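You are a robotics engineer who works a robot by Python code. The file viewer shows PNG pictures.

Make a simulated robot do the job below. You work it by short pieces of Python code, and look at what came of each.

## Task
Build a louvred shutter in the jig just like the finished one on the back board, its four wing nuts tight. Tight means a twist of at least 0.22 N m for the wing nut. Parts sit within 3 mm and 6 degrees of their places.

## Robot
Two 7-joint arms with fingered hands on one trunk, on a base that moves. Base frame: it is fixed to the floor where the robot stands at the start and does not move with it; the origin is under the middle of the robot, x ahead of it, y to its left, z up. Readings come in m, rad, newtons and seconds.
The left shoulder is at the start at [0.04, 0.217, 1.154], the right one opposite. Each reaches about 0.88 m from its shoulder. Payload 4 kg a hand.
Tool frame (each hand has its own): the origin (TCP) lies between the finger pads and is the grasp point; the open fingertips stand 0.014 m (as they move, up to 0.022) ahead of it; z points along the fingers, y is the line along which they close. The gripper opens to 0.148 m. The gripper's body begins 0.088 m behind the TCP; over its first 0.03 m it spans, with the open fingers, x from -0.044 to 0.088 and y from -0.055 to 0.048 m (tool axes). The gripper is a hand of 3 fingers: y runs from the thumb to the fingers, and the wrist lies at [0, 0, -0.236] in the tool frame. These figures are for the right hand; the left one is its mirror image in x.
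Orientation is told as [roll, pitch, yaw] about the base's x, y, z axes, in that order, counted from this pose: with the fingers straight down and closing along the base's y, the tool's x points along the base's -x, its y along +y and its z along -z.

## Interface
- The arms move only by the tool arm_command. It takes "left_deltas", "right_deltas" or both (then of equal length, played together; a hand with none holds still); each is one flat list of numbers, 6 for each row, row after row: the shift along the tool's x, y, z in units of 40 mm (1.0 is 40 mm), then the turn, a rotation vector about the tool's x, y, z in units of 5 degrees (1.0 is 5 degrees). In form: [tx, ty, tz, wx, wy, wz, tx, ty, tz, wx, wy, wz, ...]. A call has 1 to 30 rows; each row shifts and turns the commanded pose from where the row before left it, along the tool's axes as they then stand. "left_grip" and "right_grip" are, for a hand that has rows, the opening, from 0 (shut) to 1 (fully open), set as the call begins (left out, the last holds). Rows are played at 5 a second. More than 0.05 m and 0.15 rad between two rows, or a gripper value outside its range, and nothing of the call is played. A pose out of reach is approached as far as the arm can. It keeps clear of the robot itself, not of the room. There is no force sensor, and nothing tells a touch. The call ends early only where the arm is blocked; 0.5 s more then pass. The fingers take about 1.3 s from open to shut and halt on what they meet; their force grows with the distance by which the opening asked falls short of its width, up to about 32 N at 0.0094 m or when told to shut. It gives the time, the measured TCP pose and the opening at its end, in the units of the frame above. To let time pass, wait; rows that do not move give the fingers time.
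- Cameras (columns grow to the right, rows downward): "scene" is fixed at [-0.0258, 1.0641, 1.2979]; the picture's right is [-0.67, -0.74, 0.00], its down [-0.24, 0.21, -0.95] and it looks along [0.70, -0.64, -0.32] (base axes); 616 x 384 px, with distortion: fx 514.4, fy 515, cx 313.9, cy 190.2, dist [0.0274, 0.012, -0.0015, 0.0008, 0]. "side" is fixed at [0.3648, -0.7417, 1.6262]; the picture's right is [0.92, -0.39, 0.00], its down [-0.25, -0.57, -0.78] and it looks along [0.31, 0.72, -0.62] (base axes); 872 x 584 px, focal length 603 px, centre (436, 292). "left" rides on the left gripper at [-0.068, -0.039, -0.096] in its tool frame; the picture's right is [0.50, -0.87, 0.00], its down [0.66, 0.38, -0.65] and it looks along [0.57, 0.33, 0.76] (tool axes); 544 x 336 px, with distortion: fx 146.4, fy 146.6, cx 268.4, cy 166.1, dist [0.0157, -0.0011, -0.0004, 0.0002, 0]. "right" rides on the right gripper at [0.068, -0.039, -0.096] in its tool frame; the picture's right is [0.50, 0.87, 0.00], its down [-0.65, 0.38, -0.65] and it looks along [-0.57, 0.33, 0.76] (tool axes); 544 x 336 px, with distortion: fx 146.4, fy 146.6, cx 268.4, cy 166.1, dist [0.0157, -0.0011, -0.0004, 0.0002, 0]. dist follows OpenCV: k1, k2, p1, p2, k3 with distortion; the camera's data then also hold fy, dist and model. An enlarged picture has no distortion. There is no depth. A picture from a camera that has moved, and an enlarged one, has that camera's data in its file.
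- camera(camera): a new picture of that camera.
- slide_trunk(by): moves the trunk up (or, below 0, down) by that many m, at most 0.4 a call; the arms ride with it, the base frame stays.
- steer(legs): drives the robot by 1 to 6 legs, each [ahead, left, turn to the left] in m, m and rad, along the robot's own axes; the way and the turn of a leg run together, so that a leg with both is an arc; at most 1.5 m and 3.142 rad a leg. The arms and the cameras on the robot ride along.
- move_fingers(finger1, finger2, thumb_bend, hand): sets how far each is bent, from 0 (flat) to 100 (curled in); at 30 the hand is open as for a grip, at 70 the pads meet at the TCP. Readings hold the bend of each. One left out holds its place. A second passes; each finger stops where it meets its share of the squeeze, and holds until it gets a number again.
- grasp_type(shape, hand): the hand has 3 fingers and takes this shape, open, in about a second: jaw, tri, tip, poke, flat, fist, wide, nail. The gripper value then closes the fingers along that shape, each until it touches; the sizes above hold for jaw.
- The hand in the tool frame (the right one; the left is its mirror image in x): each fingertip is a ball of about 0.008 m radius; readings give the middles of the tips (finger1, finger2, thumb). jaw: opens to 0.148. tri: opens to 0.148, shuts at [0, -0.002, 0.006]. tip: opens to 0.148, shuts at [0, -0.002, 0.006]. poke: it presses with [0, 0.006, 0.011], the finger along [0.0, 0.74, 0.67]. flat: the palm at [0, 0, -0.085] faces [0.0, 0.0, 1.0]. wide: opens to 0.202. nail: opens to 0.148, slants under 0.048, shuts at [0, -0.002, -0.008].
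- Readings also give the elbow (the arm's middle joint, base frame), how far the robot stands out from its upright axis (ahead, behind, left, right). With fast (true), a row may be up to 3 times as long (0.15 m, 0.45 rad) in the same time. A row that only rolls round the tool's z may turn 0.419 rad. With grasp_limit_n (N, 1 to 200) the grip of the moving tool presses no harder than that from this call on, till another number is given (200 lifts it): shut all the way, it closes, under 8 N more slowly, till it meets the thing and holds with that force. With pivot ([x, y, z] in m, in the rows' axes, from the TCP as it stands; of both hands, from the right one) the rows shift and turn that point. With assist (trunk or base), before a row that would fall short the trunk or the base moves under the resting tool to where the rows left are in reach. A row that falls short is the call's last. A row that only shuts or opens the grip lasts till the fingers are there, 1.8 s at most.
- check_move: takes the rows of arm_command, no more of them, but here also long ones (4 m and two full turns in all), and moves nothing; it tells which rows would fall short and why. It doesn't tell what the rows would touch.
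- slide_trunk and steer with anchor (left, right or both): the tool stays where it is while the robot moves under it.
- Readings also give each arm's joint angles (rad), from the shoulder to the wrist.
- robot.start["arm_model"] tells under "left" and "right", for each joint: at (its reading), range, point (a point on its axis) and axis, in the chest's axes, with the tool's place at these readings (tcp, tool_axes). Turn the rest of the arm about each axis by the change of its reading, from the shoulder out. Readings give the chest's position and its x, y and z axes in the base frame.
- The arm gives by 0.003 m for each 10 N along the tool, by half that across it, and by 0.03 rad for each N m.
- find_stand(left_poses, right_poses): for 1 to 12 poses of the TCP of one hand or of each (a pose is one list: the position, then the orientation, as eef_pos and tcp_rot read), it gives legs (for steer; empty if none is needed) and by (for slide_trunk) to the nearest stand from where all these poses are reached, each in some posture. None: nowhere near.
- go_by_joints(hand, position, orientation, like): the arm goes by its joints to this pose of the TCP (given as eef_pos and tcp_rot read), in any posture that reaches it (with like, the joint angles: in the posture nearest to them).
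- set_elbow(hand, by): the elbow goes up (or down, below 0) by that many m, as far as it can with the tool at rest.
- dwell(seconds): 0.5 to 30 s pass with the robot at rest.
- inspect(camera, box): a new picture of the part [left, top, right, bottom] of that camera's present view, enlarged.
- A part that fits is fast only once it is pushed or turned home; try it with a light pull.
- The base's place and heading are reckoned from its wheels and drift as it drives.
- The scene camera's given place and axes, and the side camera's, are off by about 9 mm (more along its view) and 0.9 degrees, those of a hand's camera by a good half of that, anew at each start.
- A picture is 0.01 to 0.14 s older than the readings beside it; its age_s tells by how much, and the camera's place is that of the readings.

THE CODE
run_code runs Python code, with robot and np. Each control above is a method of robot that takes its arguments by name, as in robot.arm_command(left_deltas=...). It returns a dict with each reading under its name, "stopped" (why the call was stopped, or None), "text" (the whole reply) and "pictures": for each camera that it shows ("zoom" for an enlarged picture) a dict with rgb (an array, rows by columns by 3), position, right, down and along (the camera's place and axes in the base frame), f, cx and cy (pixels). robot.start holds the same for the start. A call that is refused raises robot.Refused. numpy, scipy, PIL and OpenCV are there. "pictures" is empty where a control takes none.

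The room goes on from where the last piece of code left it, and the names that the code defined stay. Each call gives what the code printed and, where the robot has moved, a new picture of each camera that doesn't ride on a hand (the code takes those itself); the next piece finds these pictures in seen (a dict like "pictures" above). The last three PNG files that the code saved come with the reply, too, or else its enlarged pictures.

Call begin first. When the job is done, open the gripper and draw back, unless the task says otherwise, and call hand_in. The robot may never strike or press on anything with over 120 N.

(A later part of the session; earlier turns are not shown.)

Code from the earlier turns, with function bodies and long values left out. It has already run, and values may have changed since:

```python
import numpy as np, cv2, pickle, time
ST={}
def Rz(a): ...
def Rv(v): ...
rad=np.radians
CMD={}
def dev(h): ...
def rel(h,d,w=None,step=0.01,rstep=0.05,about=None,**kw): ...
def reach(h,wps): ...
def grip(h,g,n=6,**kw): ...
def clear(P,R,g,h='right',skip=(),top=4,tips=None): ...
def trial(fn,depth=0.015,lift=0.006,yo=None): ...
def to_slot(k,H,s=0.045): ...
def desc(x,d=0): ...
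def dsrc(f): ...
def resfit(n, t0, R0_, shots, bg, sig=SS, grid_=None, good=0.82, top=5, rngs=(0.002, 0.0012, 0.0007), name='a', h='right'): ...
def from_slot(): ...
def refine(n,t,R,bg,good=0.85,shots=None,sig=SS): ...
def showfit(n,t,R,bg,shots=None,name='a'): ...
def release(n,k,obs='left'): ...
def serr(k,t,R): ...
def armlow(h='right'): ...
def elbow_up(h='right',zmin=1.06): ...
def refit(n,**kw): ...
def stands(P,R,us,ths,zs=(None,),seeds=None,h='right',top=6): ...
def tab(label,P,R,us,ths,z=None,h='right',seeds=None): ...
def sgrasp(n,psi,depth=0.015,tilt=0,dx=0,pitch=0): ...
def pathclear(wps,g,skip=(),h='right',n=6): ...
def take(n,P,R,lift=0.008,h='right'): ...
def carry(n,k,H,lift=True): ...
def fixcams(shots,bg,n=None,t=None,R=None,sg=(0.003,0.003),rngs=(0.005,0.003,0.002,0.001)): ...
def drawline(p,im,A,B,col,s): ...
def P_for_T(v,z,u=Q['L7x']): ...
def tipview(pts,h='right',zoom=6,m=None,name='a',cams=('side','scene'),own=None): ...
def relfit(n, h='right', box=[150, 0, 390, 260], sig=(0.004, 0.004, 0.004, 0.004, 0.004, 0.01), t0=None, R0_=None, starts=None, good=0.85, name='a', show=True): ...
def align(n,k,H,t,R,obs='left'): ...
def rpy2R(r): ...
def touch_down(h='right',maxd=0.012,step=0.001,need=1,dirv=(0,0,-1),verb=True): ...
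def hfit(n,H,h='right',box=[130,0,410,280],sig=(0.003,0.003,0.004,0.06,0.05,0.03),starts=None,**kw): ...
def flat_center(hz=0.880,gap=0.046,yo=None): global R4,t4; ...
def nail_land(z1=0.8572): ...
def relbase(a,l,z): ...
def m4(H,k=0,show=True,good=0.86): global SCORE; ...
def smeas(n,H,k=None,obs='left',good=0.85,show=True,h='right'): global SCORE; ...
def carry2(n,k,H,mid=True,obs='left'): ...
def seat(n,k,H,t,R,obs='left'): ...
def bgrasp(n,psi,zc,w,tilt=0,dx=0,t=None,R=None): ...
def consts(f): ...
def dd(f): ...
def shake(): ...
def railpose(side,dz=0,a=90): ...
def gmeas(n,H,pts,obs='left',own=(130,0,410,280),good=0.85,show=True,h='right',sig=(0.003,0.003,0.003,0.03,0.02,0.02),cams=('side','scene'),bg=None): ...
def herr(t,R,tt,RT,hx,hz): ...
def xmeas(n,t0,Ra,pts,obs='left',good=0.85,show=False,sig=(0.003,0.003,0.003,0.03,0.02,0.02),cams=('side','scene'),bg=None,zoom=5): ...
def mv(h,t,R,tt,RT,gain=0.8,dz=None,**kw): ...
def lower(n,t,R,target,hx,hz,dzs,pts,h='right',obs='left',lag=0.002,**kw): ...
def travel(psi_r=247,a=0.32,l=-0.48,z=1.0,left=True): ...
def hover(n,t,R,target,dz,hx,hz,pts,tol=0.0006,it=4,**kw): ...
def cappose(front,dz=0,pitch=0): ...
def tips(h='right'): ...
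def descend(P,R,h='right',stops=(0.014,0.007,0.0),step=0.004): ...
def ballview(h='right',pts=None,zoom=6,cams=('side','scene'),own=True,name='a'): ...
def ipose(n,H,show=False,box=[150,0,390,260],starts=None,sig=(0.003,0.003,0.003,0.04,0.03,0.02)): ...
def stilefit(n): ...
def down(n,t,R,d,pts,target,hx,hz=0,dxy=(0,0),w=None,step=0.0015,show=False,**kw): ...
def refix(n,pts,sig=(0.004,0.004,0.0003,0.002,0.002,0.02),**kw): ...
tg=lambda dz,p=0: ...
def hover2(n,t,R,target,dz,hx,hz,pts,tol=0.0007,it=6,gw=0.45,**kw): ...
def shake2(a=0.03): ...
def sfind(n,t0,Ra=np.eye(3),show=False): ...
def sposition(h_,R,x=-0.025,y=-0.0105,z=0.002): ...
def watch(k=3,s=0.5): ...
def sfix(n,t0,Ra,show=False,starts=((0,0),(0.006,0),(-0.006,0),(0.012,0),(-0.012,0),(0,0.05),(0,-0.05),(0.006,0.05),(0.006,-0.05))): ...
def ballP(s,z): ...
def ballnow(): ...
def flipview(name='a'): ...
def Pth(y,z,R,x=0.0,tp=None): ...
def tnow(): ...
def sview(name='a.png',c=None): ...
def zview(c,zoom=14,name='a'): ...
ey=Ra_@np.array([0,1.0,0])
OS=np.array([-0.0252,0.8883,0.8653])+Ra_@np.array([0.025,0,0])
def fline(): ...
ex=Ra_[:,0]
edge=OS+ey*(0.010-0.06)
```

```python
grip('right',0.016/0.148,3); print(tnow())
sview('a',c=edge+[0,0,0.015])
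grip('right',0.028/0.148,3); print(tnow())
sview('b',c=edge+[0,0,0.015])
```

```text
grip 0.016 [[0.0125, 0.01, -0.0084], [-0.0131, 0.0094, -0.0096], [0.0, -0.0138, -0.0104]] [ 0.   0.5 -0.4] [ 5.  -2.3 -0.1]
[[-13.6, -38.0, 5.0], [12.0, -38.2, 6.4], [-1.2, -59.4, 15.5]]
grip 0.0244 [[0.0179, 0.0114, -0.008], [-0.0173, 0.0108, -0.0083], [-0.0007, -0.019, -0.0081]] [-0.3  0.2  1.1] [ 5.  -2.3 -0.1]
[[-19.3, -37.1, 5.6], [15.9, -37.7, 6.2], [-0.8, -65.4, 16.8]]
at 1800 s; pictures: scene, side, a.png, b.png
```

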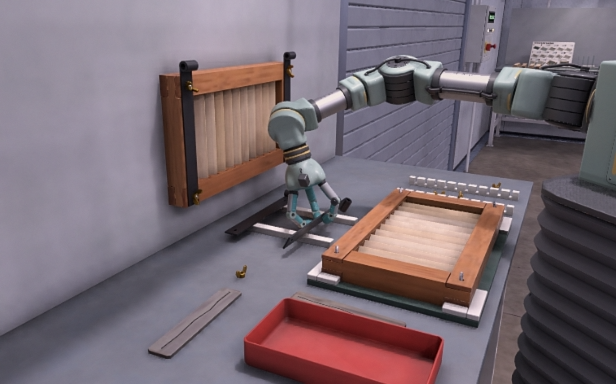

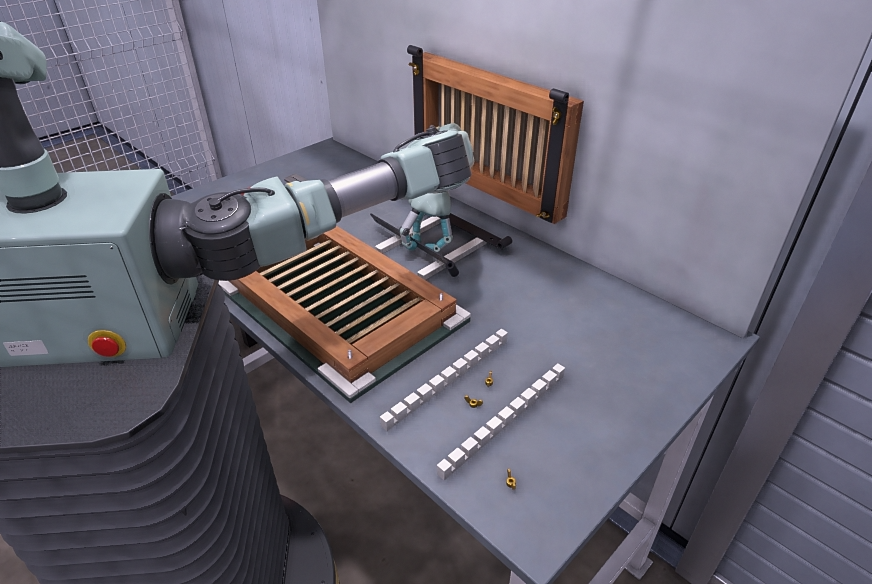

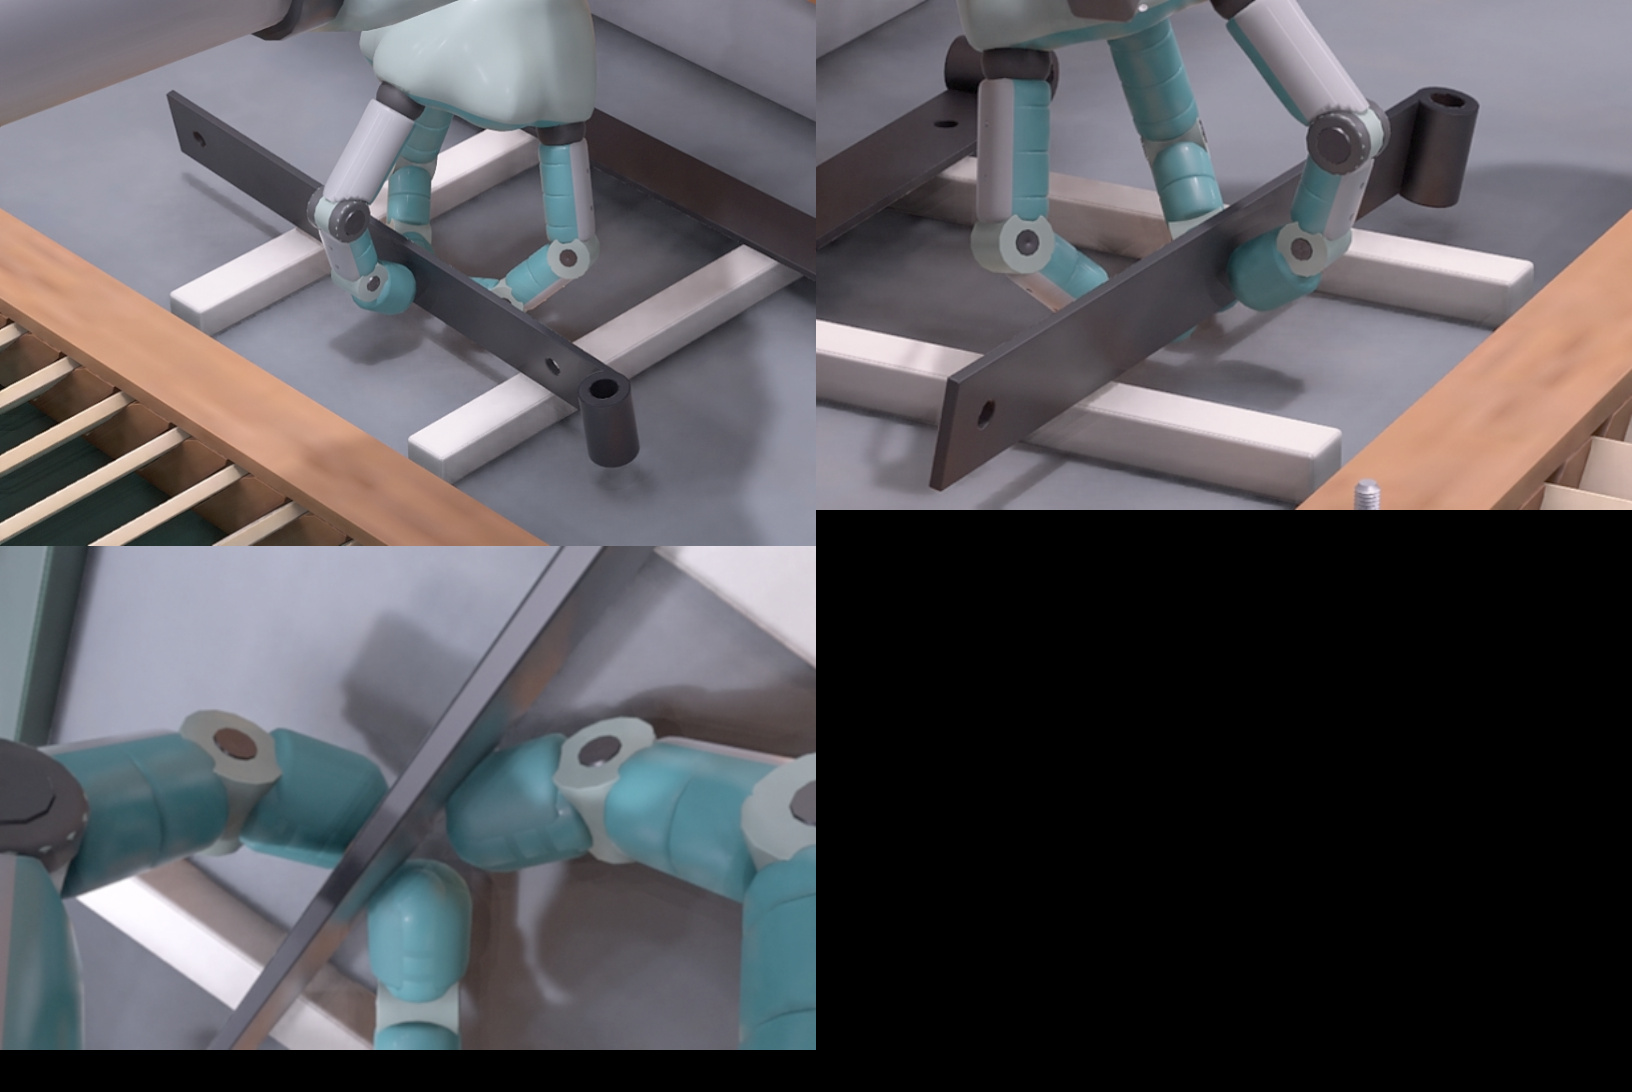

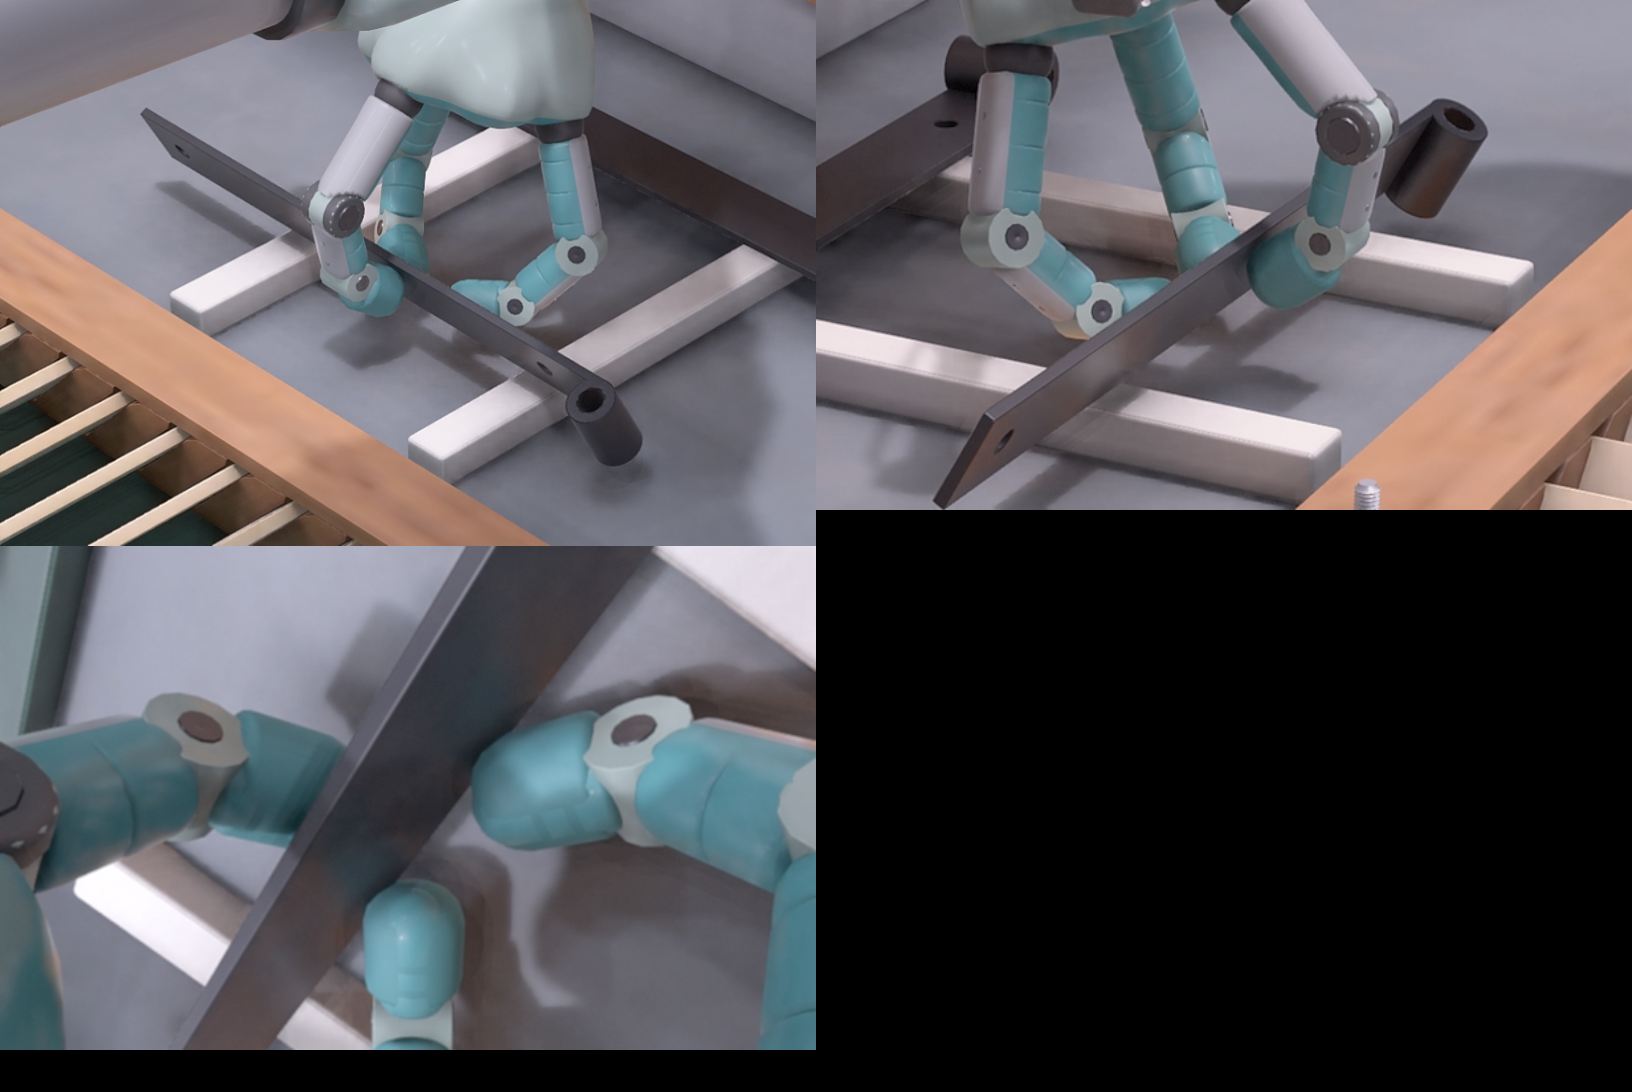

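```python
grip('right',0.0105/0.148,4,grasp_limit_n=3); print(tnow())
rel('right',[0,0,0.007],step=0.002,settle=2); print(tnow())
sview('a',c=edge+[0,0,0.015])
P_,R_=CMD['right']
for dy,da in [(-0.03,8),(-0.03,12),(-0.035,16),(-0.02,10)]:
    e2=edge+ey*dy; Q_=Rv(-ex*rad(da)); P2_=e2+Q_@(P_+ey*dy-e2)
    print(dy,da,reach('right',[(P_+ey*dy,R_),(P2_,Q_@R_),(P2_+ey*0.012,Q_@R_)]),clear(P2_+ey*0.012,Q_@R_,0.1,skip=('P1',)))
```

```text
grip 0.0234 [[0.0163, 0.0117, -0.0076], [-0.018, 0.0115, -0.0087], [0.0002, -0.0185, -0.0092]] [-0.6  0.5  1.3] [6.1 1.7 2.9]
[[-18.1, -36.8, 5.4], [16.2, -36.6, 6.4], [-2.0, -64.3, 17.8]]
[[-16.9, -36.9, 13.4], [17.4, -36.8, 14.5], [-0.3, -62.0, 24.6]]
-0.03 8 (False, 'right hand would fall short: row 3 (row 3: joint 7 at its end (1 is at the shoulder); short by 0.005 m and 0.0 rad; another posture of the arm reaches the last pose; with assist the robot looks for a place from which the rows are in reach)') [('bench', 6.7), ('model', 29.3), ('mat', 46.6), ('C1', 56.7)]
-0.03 12 (False, 'right hand would fall short: row 3 (row 3: joint 7 at its end (1 is at the shoulder); short by 0.012 m and 0.052 rad; another posture of the arm reaches the last pose; with assist the robot looks for a place from which the rows are in reach)') [('bench', 6.5), ('model', 14.7), ('mat', 47.7), ('C1', 59.0)]
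-0.035 16 (False, 'right hand would fall short: row 2, 3 (row 2: joint 7 at its end (1 is at the shoulder); short by 0.002 m and 0.105 rad; another posture of the arm reaches the last pose; with assist the robot looks for a place from which the rows are in reach)') [('model', 5.8), ('bench', 6.2), ('mat', 44.0), ('C1', 56.5)]
-0.02 10 (False, 'right hand would fall short: row 3 (row 3: joint 7 at its end (1 is at the shoulder); short by 0.012 m and 0.052 rad; another posture of the arm reaches the last pose; with assist the robot looks for a place from which the rows are in reach)') [('bench', 6.6), ('model', 11.9), ('mat', 56.8), ('wall', 62.9)]
at 1803 s; pictures: scene, side, a.png
```

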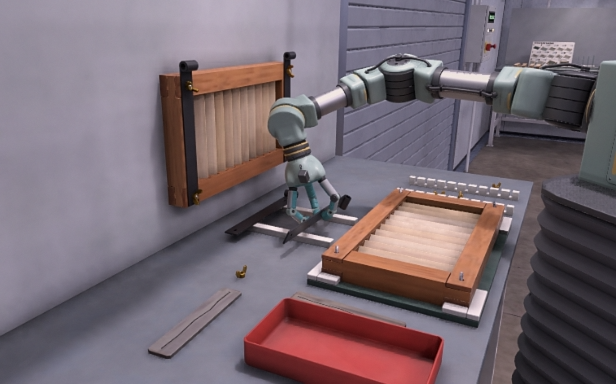

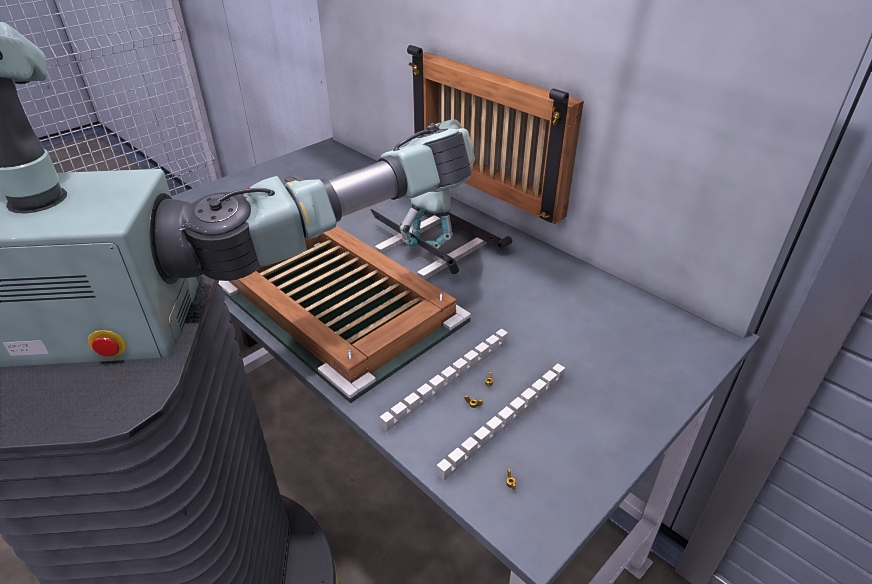

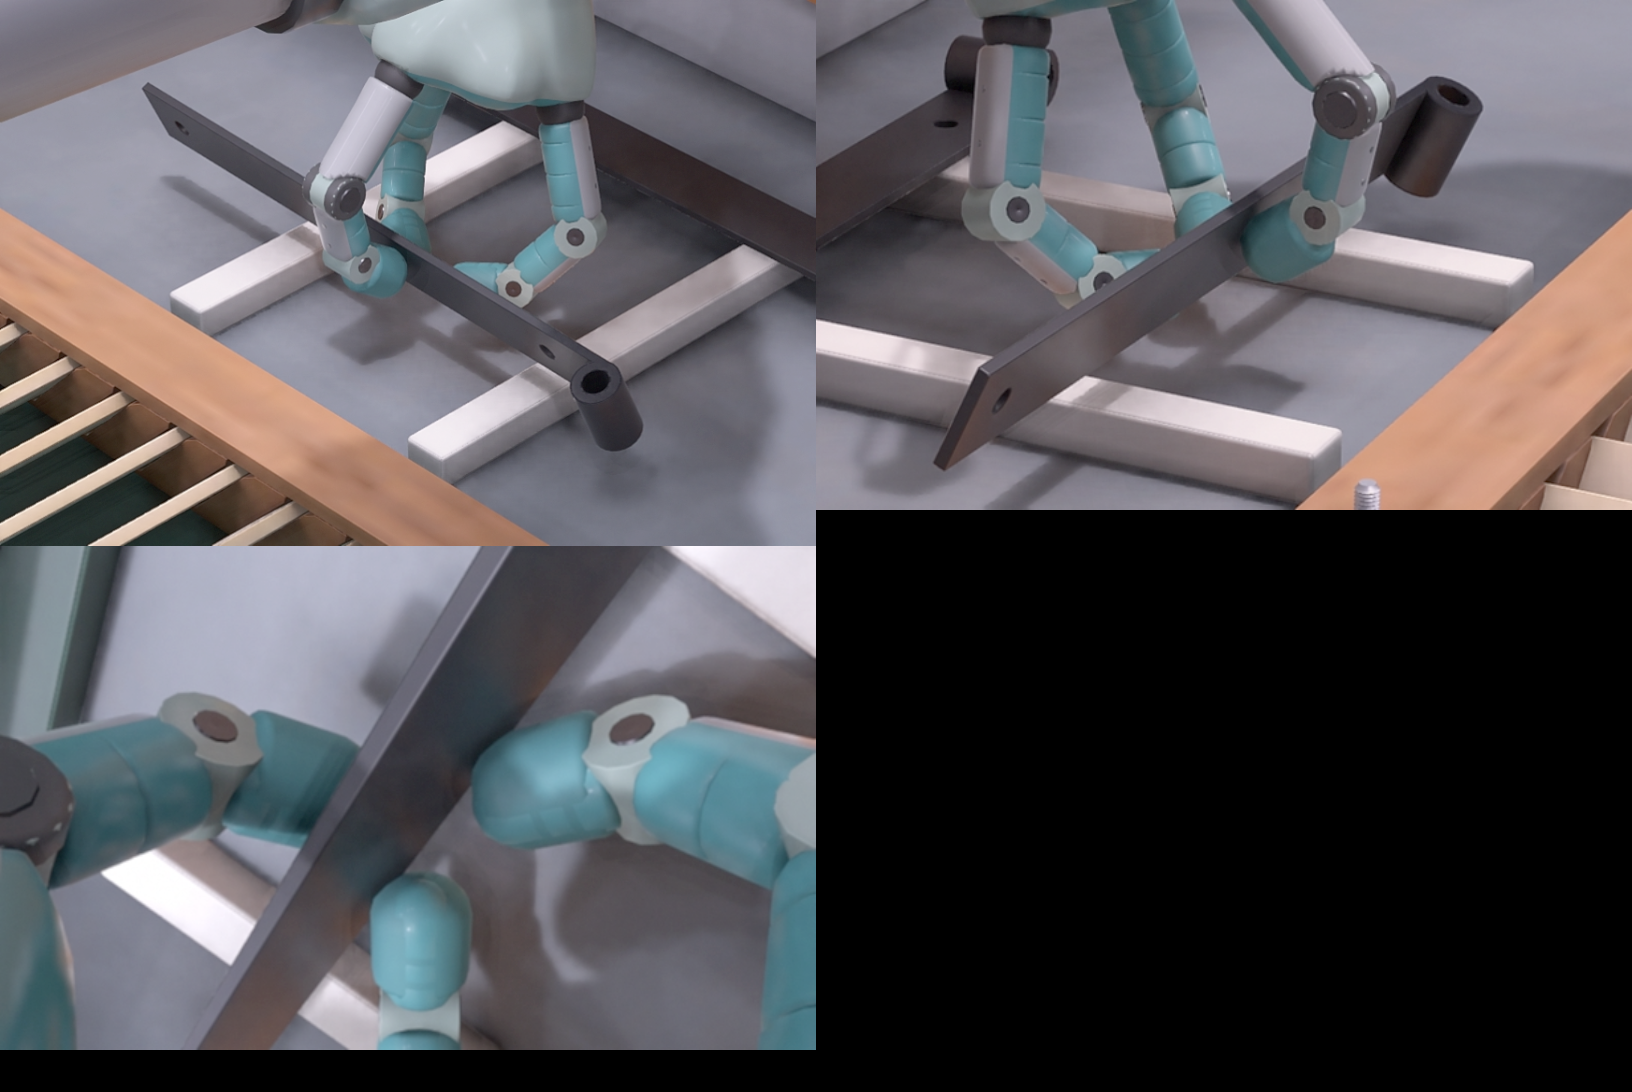

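```python
rel('right',[0,0,-0.006],step=0.002,settle=1); print(tnow())
rel('right',[0,0,0.002],step=0.001,settle=6,grip=0.0,grasp_limit_n=8); print(tnow(),ST['right_opening'])
sview('a',c=edge+[0,0,0.015])
P_,R_=CMD['right']
for yw in (-8,-14):
  for dy,da in [(-0.03,8),(-0.03,12),(-0.035,16)]:
    e2=edge+ey*dy; Q_=Rz(rad(yw))@Rv(-ex*rad(da)); P2_=e2+Q_@(P_+ey*dy-e2)
    print(yw,dy,da,reach('right',[(P_+ey*dy,Rz(rad(yw))@R_),(P2_,Q_@R_),(P2_+ey*0.012,Q_@R_)]),clear(P2_+ey*0.012,Q_@R_,0.1,skip=('P1',)))
```

```text
[[-17.5, -36.9, 5.9], [16.8, -36.7, 6.9], [-0.8, -62.0, 17.0]]
[[-9.8, -39.8, 12.8], [7.4, -40.2, 11.1], [-0.8, -55.0, 18.0]] 0.008
-8 -0.03 8 (True, 'every row is in reach') [('bench', 2.8), ('model', 31.3), ('mat', 45.2), ('C1', 56.8)]
-8 -0.03 12 (True, 'every row is in reach') [('bench', 2.5), ('model', 17.2), ('mat', 46.3), ('C1', 58.7)]
-8 -0.035 16 (False, 'right hand would fall short: row 3 (row 3: joint 7 at its end (1 is at the shoulder); short by 0.012 m and 0.0 rad; another posture of the arm reaches the last pose; with assist the robot looks for a place from which the rows are in reach)') [('bench', 2.3), ('model', 8.7), ('mat', 42.2), ('C1', 55.8)]
-14 -0.03 8 (True, 'every row is in reach') [('bench', 2.8), ('model', 33.8), ('mat', 45.7), ('C1', 57.4)]
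-14 -0.03 12 (True, 'every row is in reach') [('bench', 2.5), ('model', 20.0), ('mat', 46.8), ('C1', 59.3)]
-14 -0.035 16 (True, 'every row is in reach') [('bench', 2.3), ('model', 11.8), ('mat', 42.7), ('C1', 56.4)]
at 1806 s; pictures: scene, side, a.png
```

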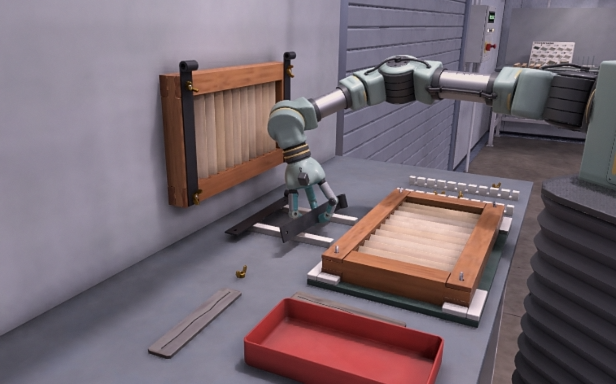

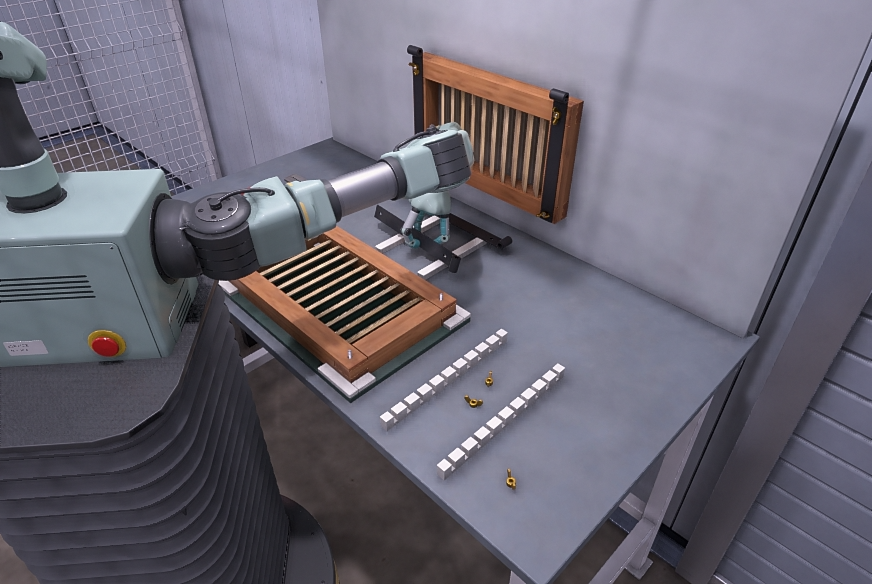

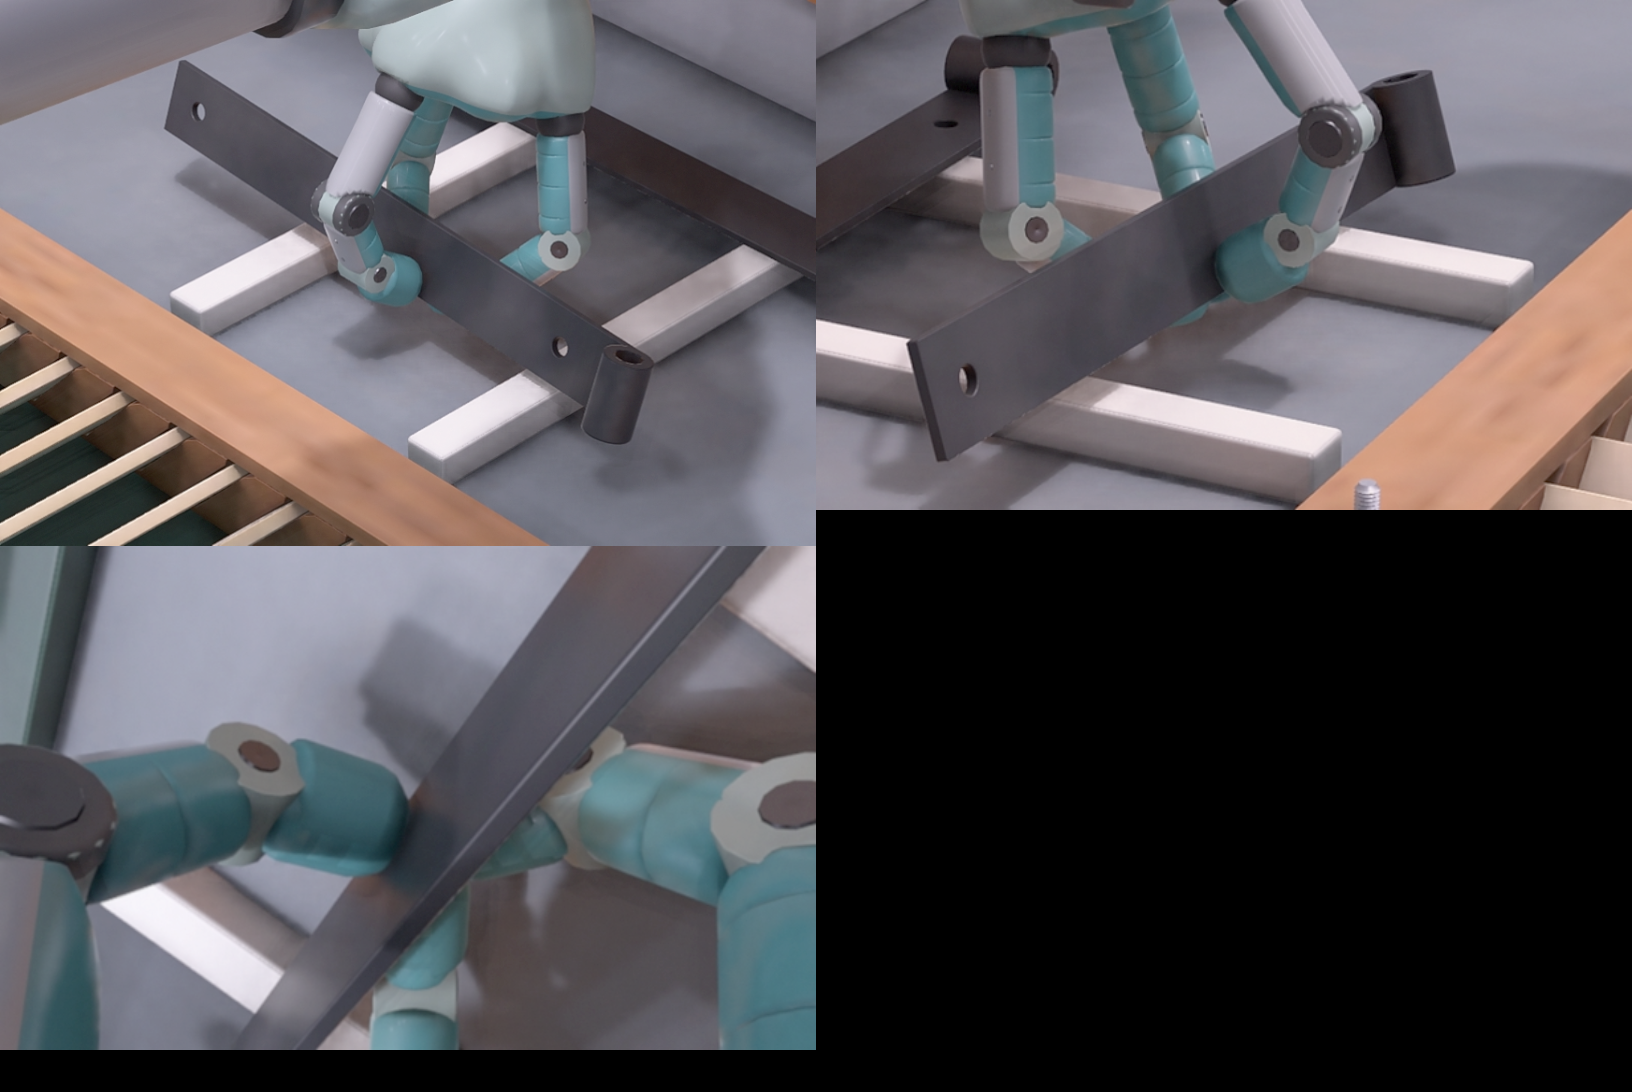

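```python
P_,R_=CMD['right']
e2=edge-ey*0.032
Qy=Rz(rad(-12))
rel('right',-ey*0.032,w=np.array([0,0,rad(-12)]),about=edge,step=0.004,rstep=0.03,settle=1)
ex2=Qy@ex; ey2=Qy@ey
print(tnow(),ST['right_opening'],ST['right_joint angles'])
rel('right',[0,0,-0.001],w=-ex2*rad(14),about=e2,step=0.003,rstep=0.03,settle=2)
print(tnow(),ST['right_opening'],ST['right_joint angles'],dev('right'))
sview('a',c=e2+[0,0,0.015])
```

```text
[[-6.9, -71.9, 11.0], [8.4, -75.4, 9.8], [-2.9, -87.7, 15.6]] 0.0064 [1.744, 1.236, -2.08, 1.379, -1.595, 1.663, -2.522]
[[-5.2, -68.8, 6.9], [9.4, -72.1, 7.3], [-1.6, -82.5, 16.4]] 0.0063 [1.628, 1.124, -2.096, 1.042, -1.419, 1.906, -2.894] (array([0.3, 1. , 0.9]), array([ 4. , -6.5,  3. ]))
at 1810 s; pictures: scene, side, a.png
```

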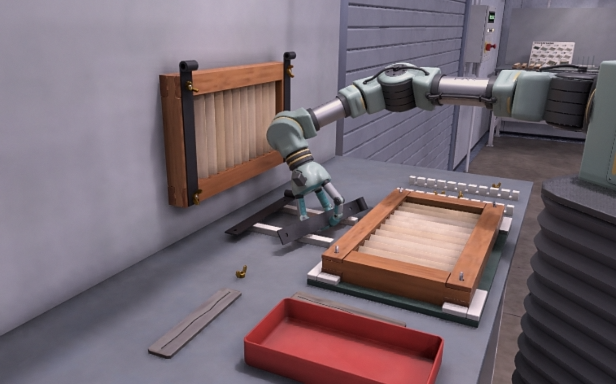

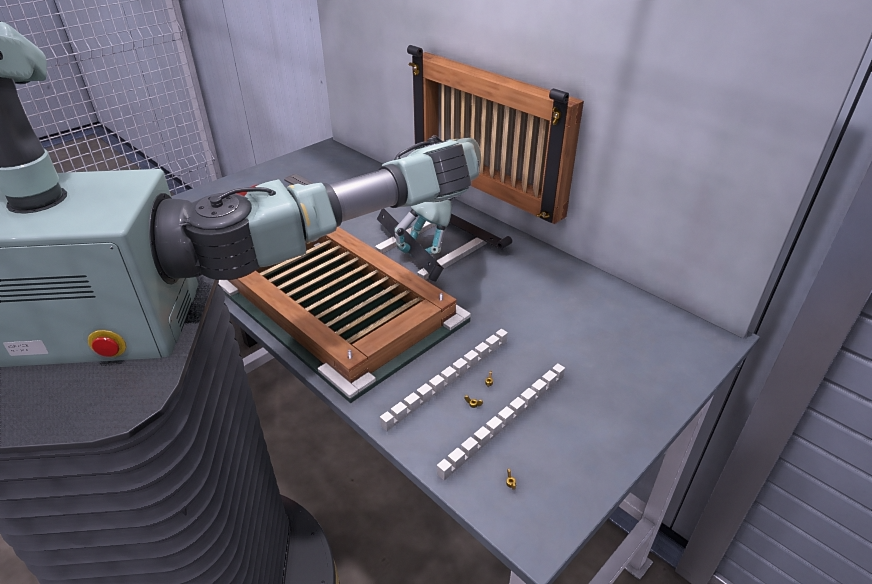

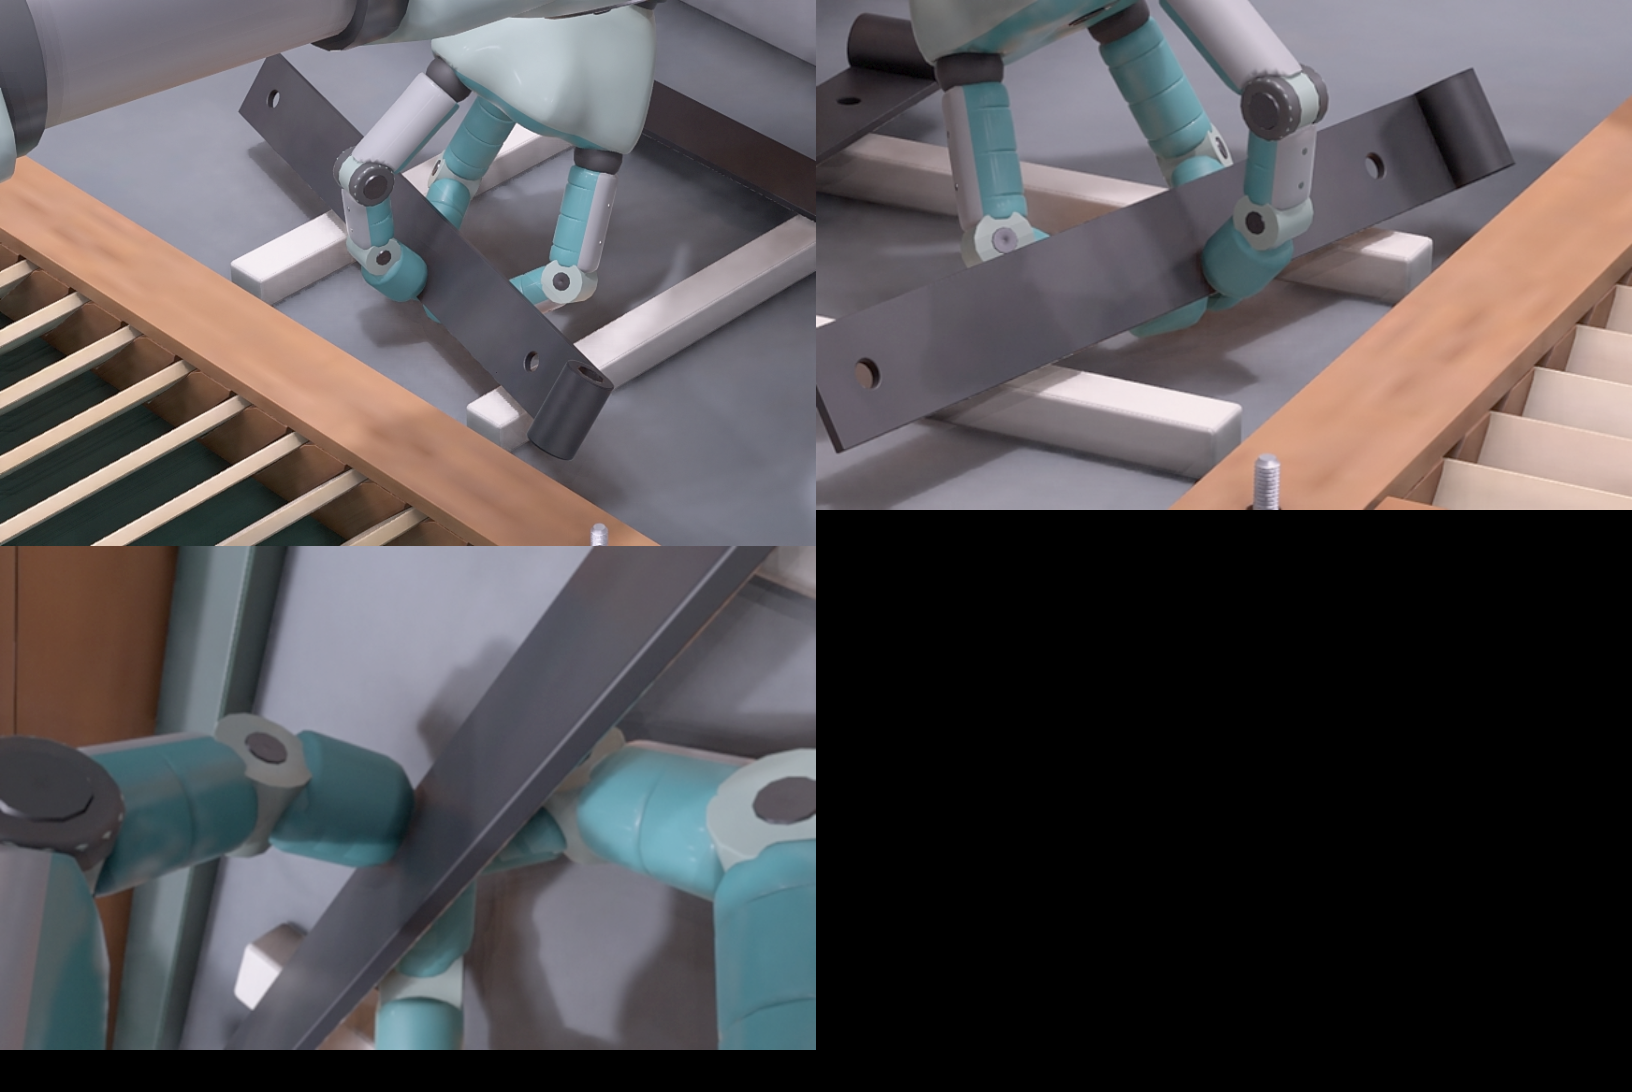

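```python
grip('right',0.016/0.148,3); print(tnow())
sview('a',c=e2+[0,0,0.015])
```

```text
grip 0.0162 [[0.0119, 0.01, -0.0086], [-0.012, 0.0109, -0.0098], [-0.0001, -0.014, -0.0094]] [0.5 0.6 0.5] [ 6.  -6.9  3. ]
[[-9.6, -65.7, 5.0], [14.1, -69.2, 5.6], [-1.9, -86.9, 19.6]]
at 1812 s; pictures: scene, side, a.png
```

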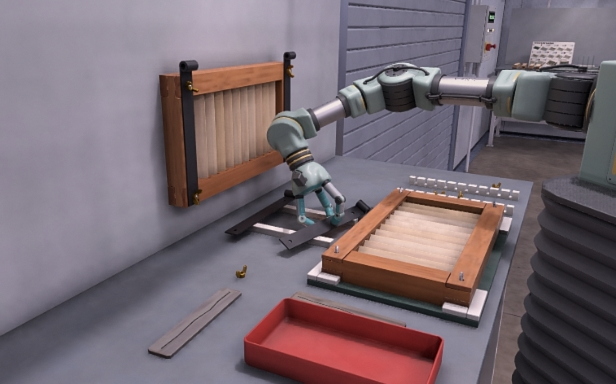

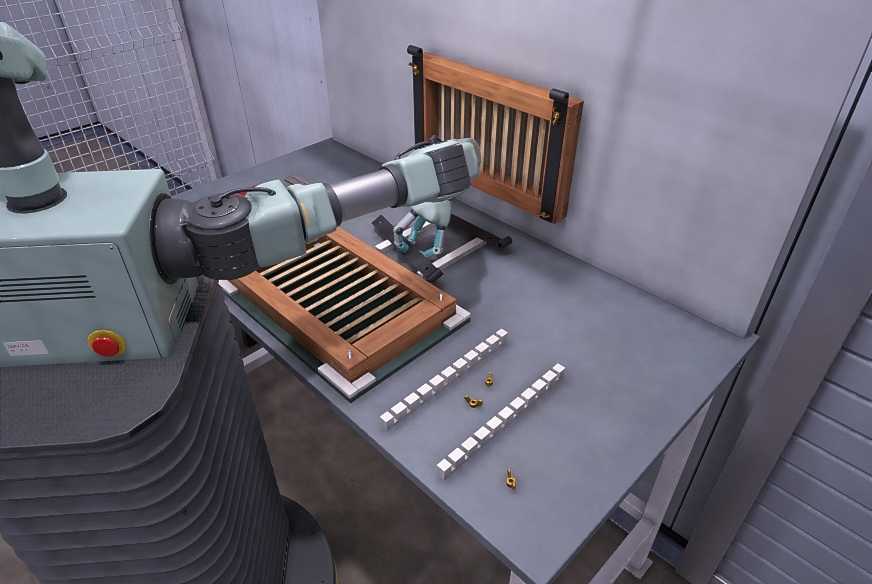

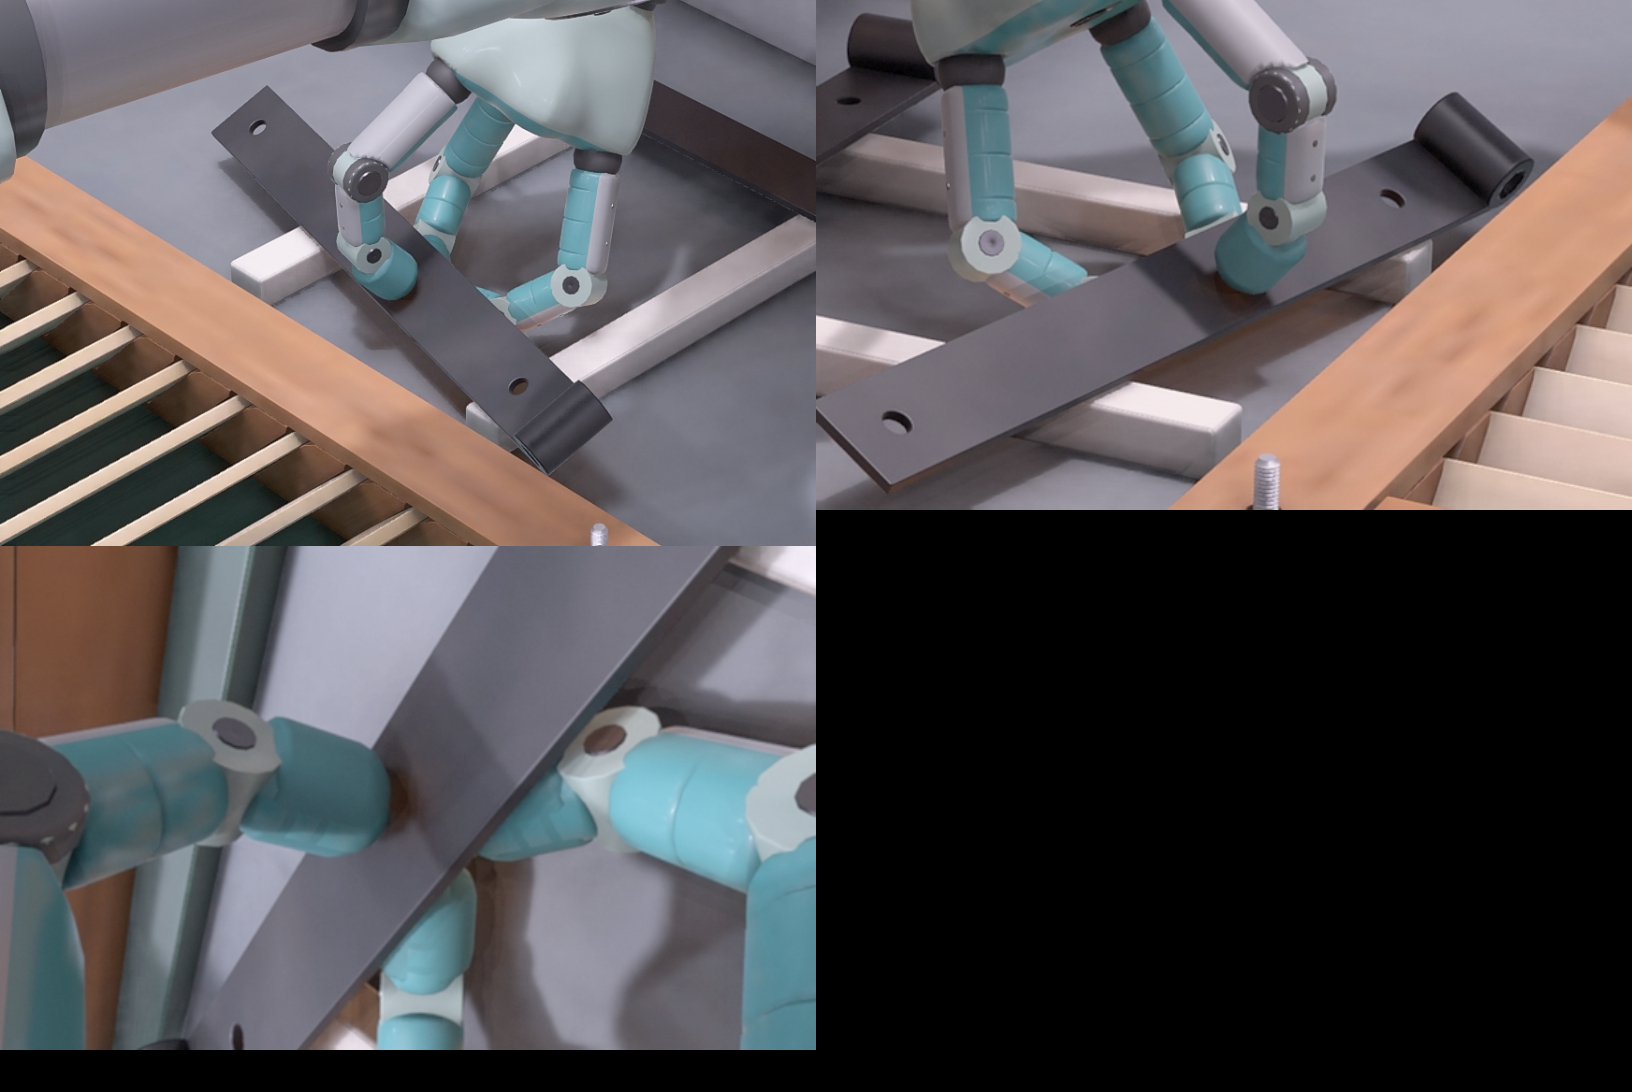

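```python
grip('right',0.024/0.148,3); print(tnow())
rel('right',ey*0.006+np.array([0,0,-0.002]),w=ex2*rad(14),about=fline(),step=0.002,rstep=0.03,settle=1)
print(tnow())
rel('right',ey*0.022,w=np.array([0,0,rad(10)]),about=fline(),step=0.003,rstep=0.025,settle=2)
print(tnow(),ST['right_joint angles'])
sview('a',c=e2+[0,0.03,0.01])
```

```text
grip 0.0268 [[0.0206, 0.0099, -0.0079], [-0.0194, 0.0097, -0.0083], [0.0004, -0.0202, -0.0077]] [0.6 0.9 0.7] [ 2.1 -1.9  5. ]
[[-18.1, -64.1, 4.6], [21.1, -72.2, 5.2], [-3.4, -92.3, 22.0]]
[[-16.5, -58.7, 4.4], [18.5, -66.8, 4.6], [-5.6, -90.5, 15.4]]
[[-17.2, -40.0, 3.2], [18.7, -42.1, 3.5], [-1.0, -69.5, 14.4]] [1.698, 1.129, -2.117, 1.159, -1.574, 1.742, -2.845]
at 1818 s; pictures: scene, side, a.png
```

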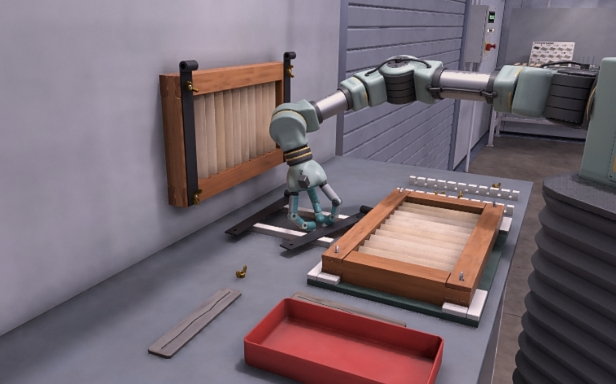

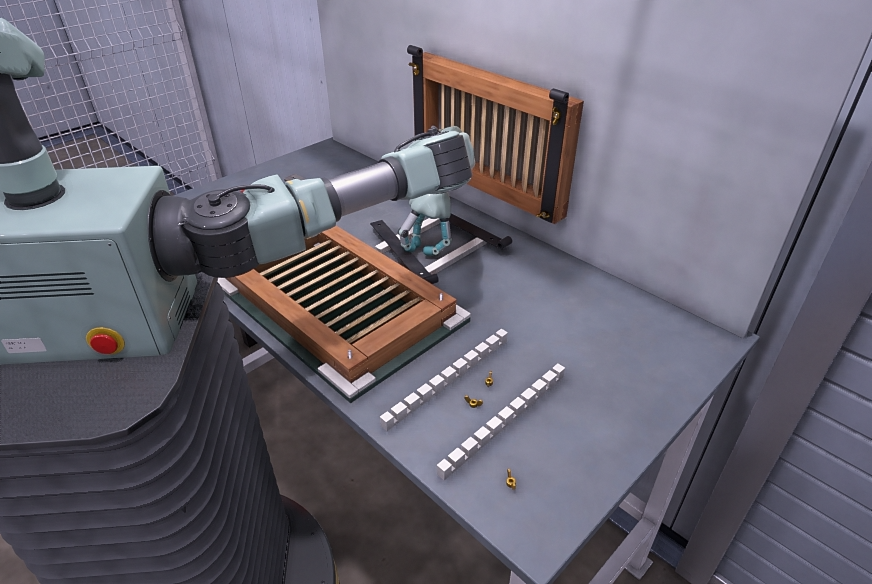

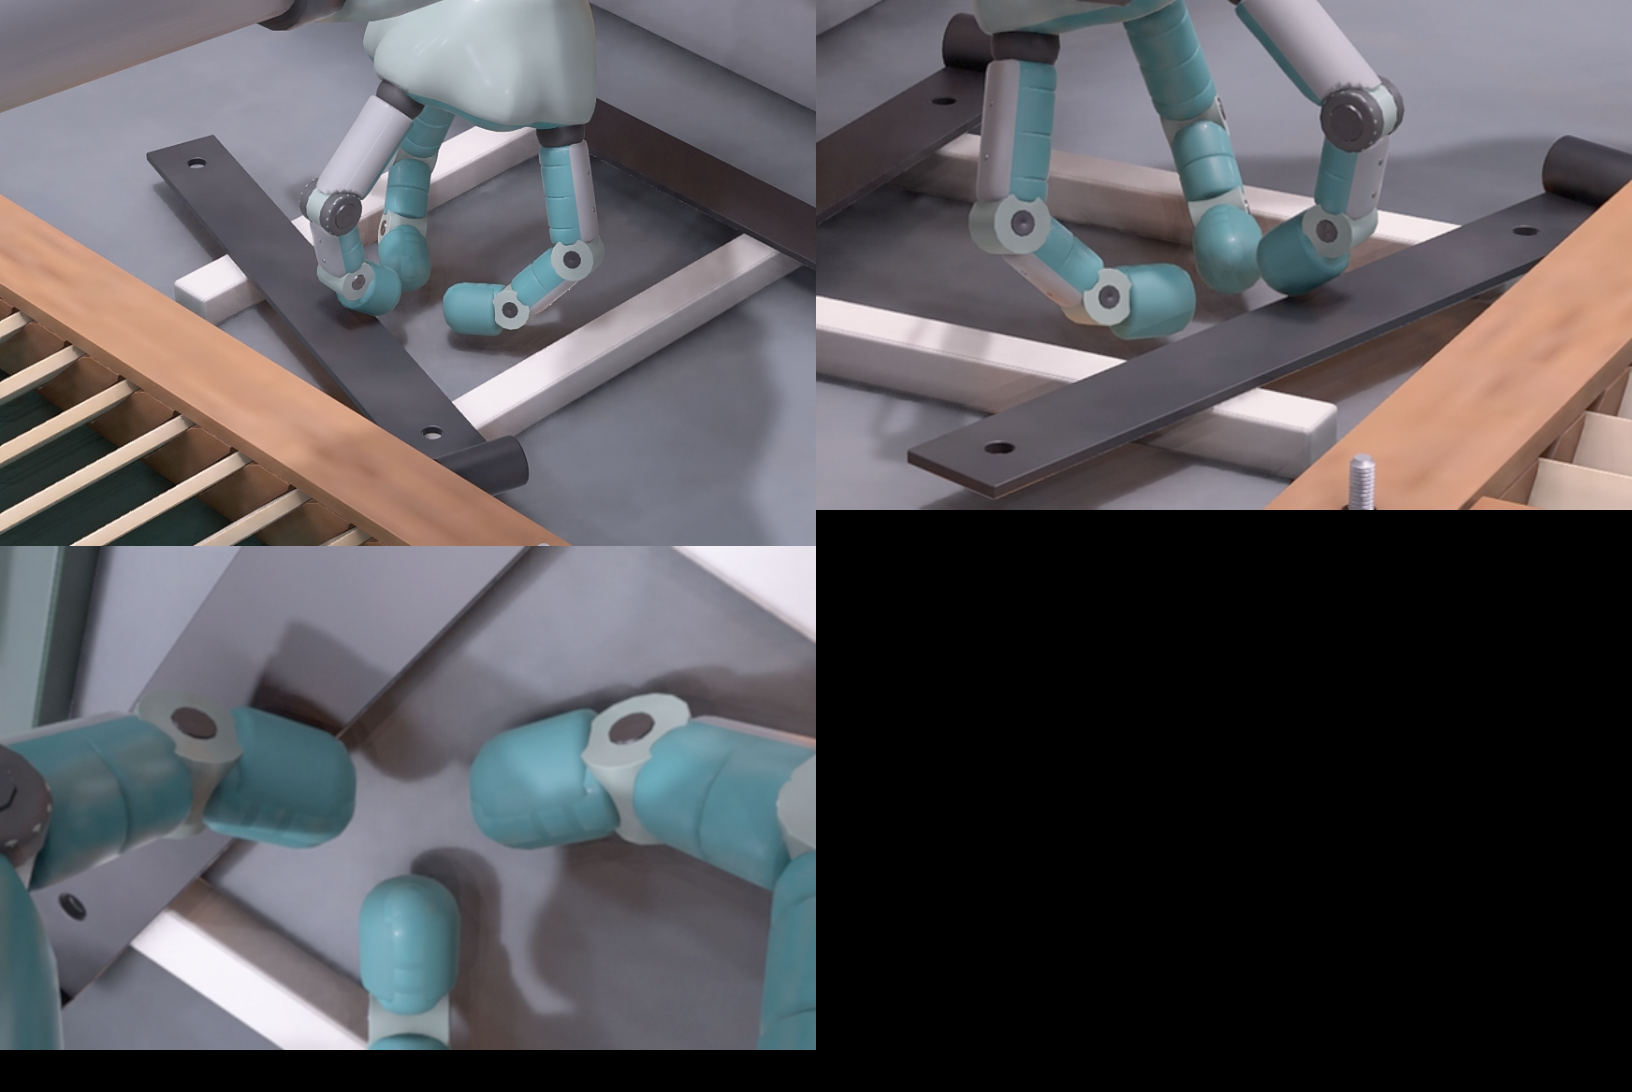

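```python
rel('right',np.array([0,-0.01,0.05]),w=ex*rad(21),about=fline(),step=0.008,rstep=0.06,settle=2)
tS,RS=sfix('P1',np.array([-0.025,0.803,0.8653]),Rz(rad(-15)),show=True)
```

```text
refined 0.85
P1 [-0.0314  0.8059  0.8655] [ -0.05  -0.02 -16.66] 0.85
at 1820 s; pictures: scene, side, a.png
```

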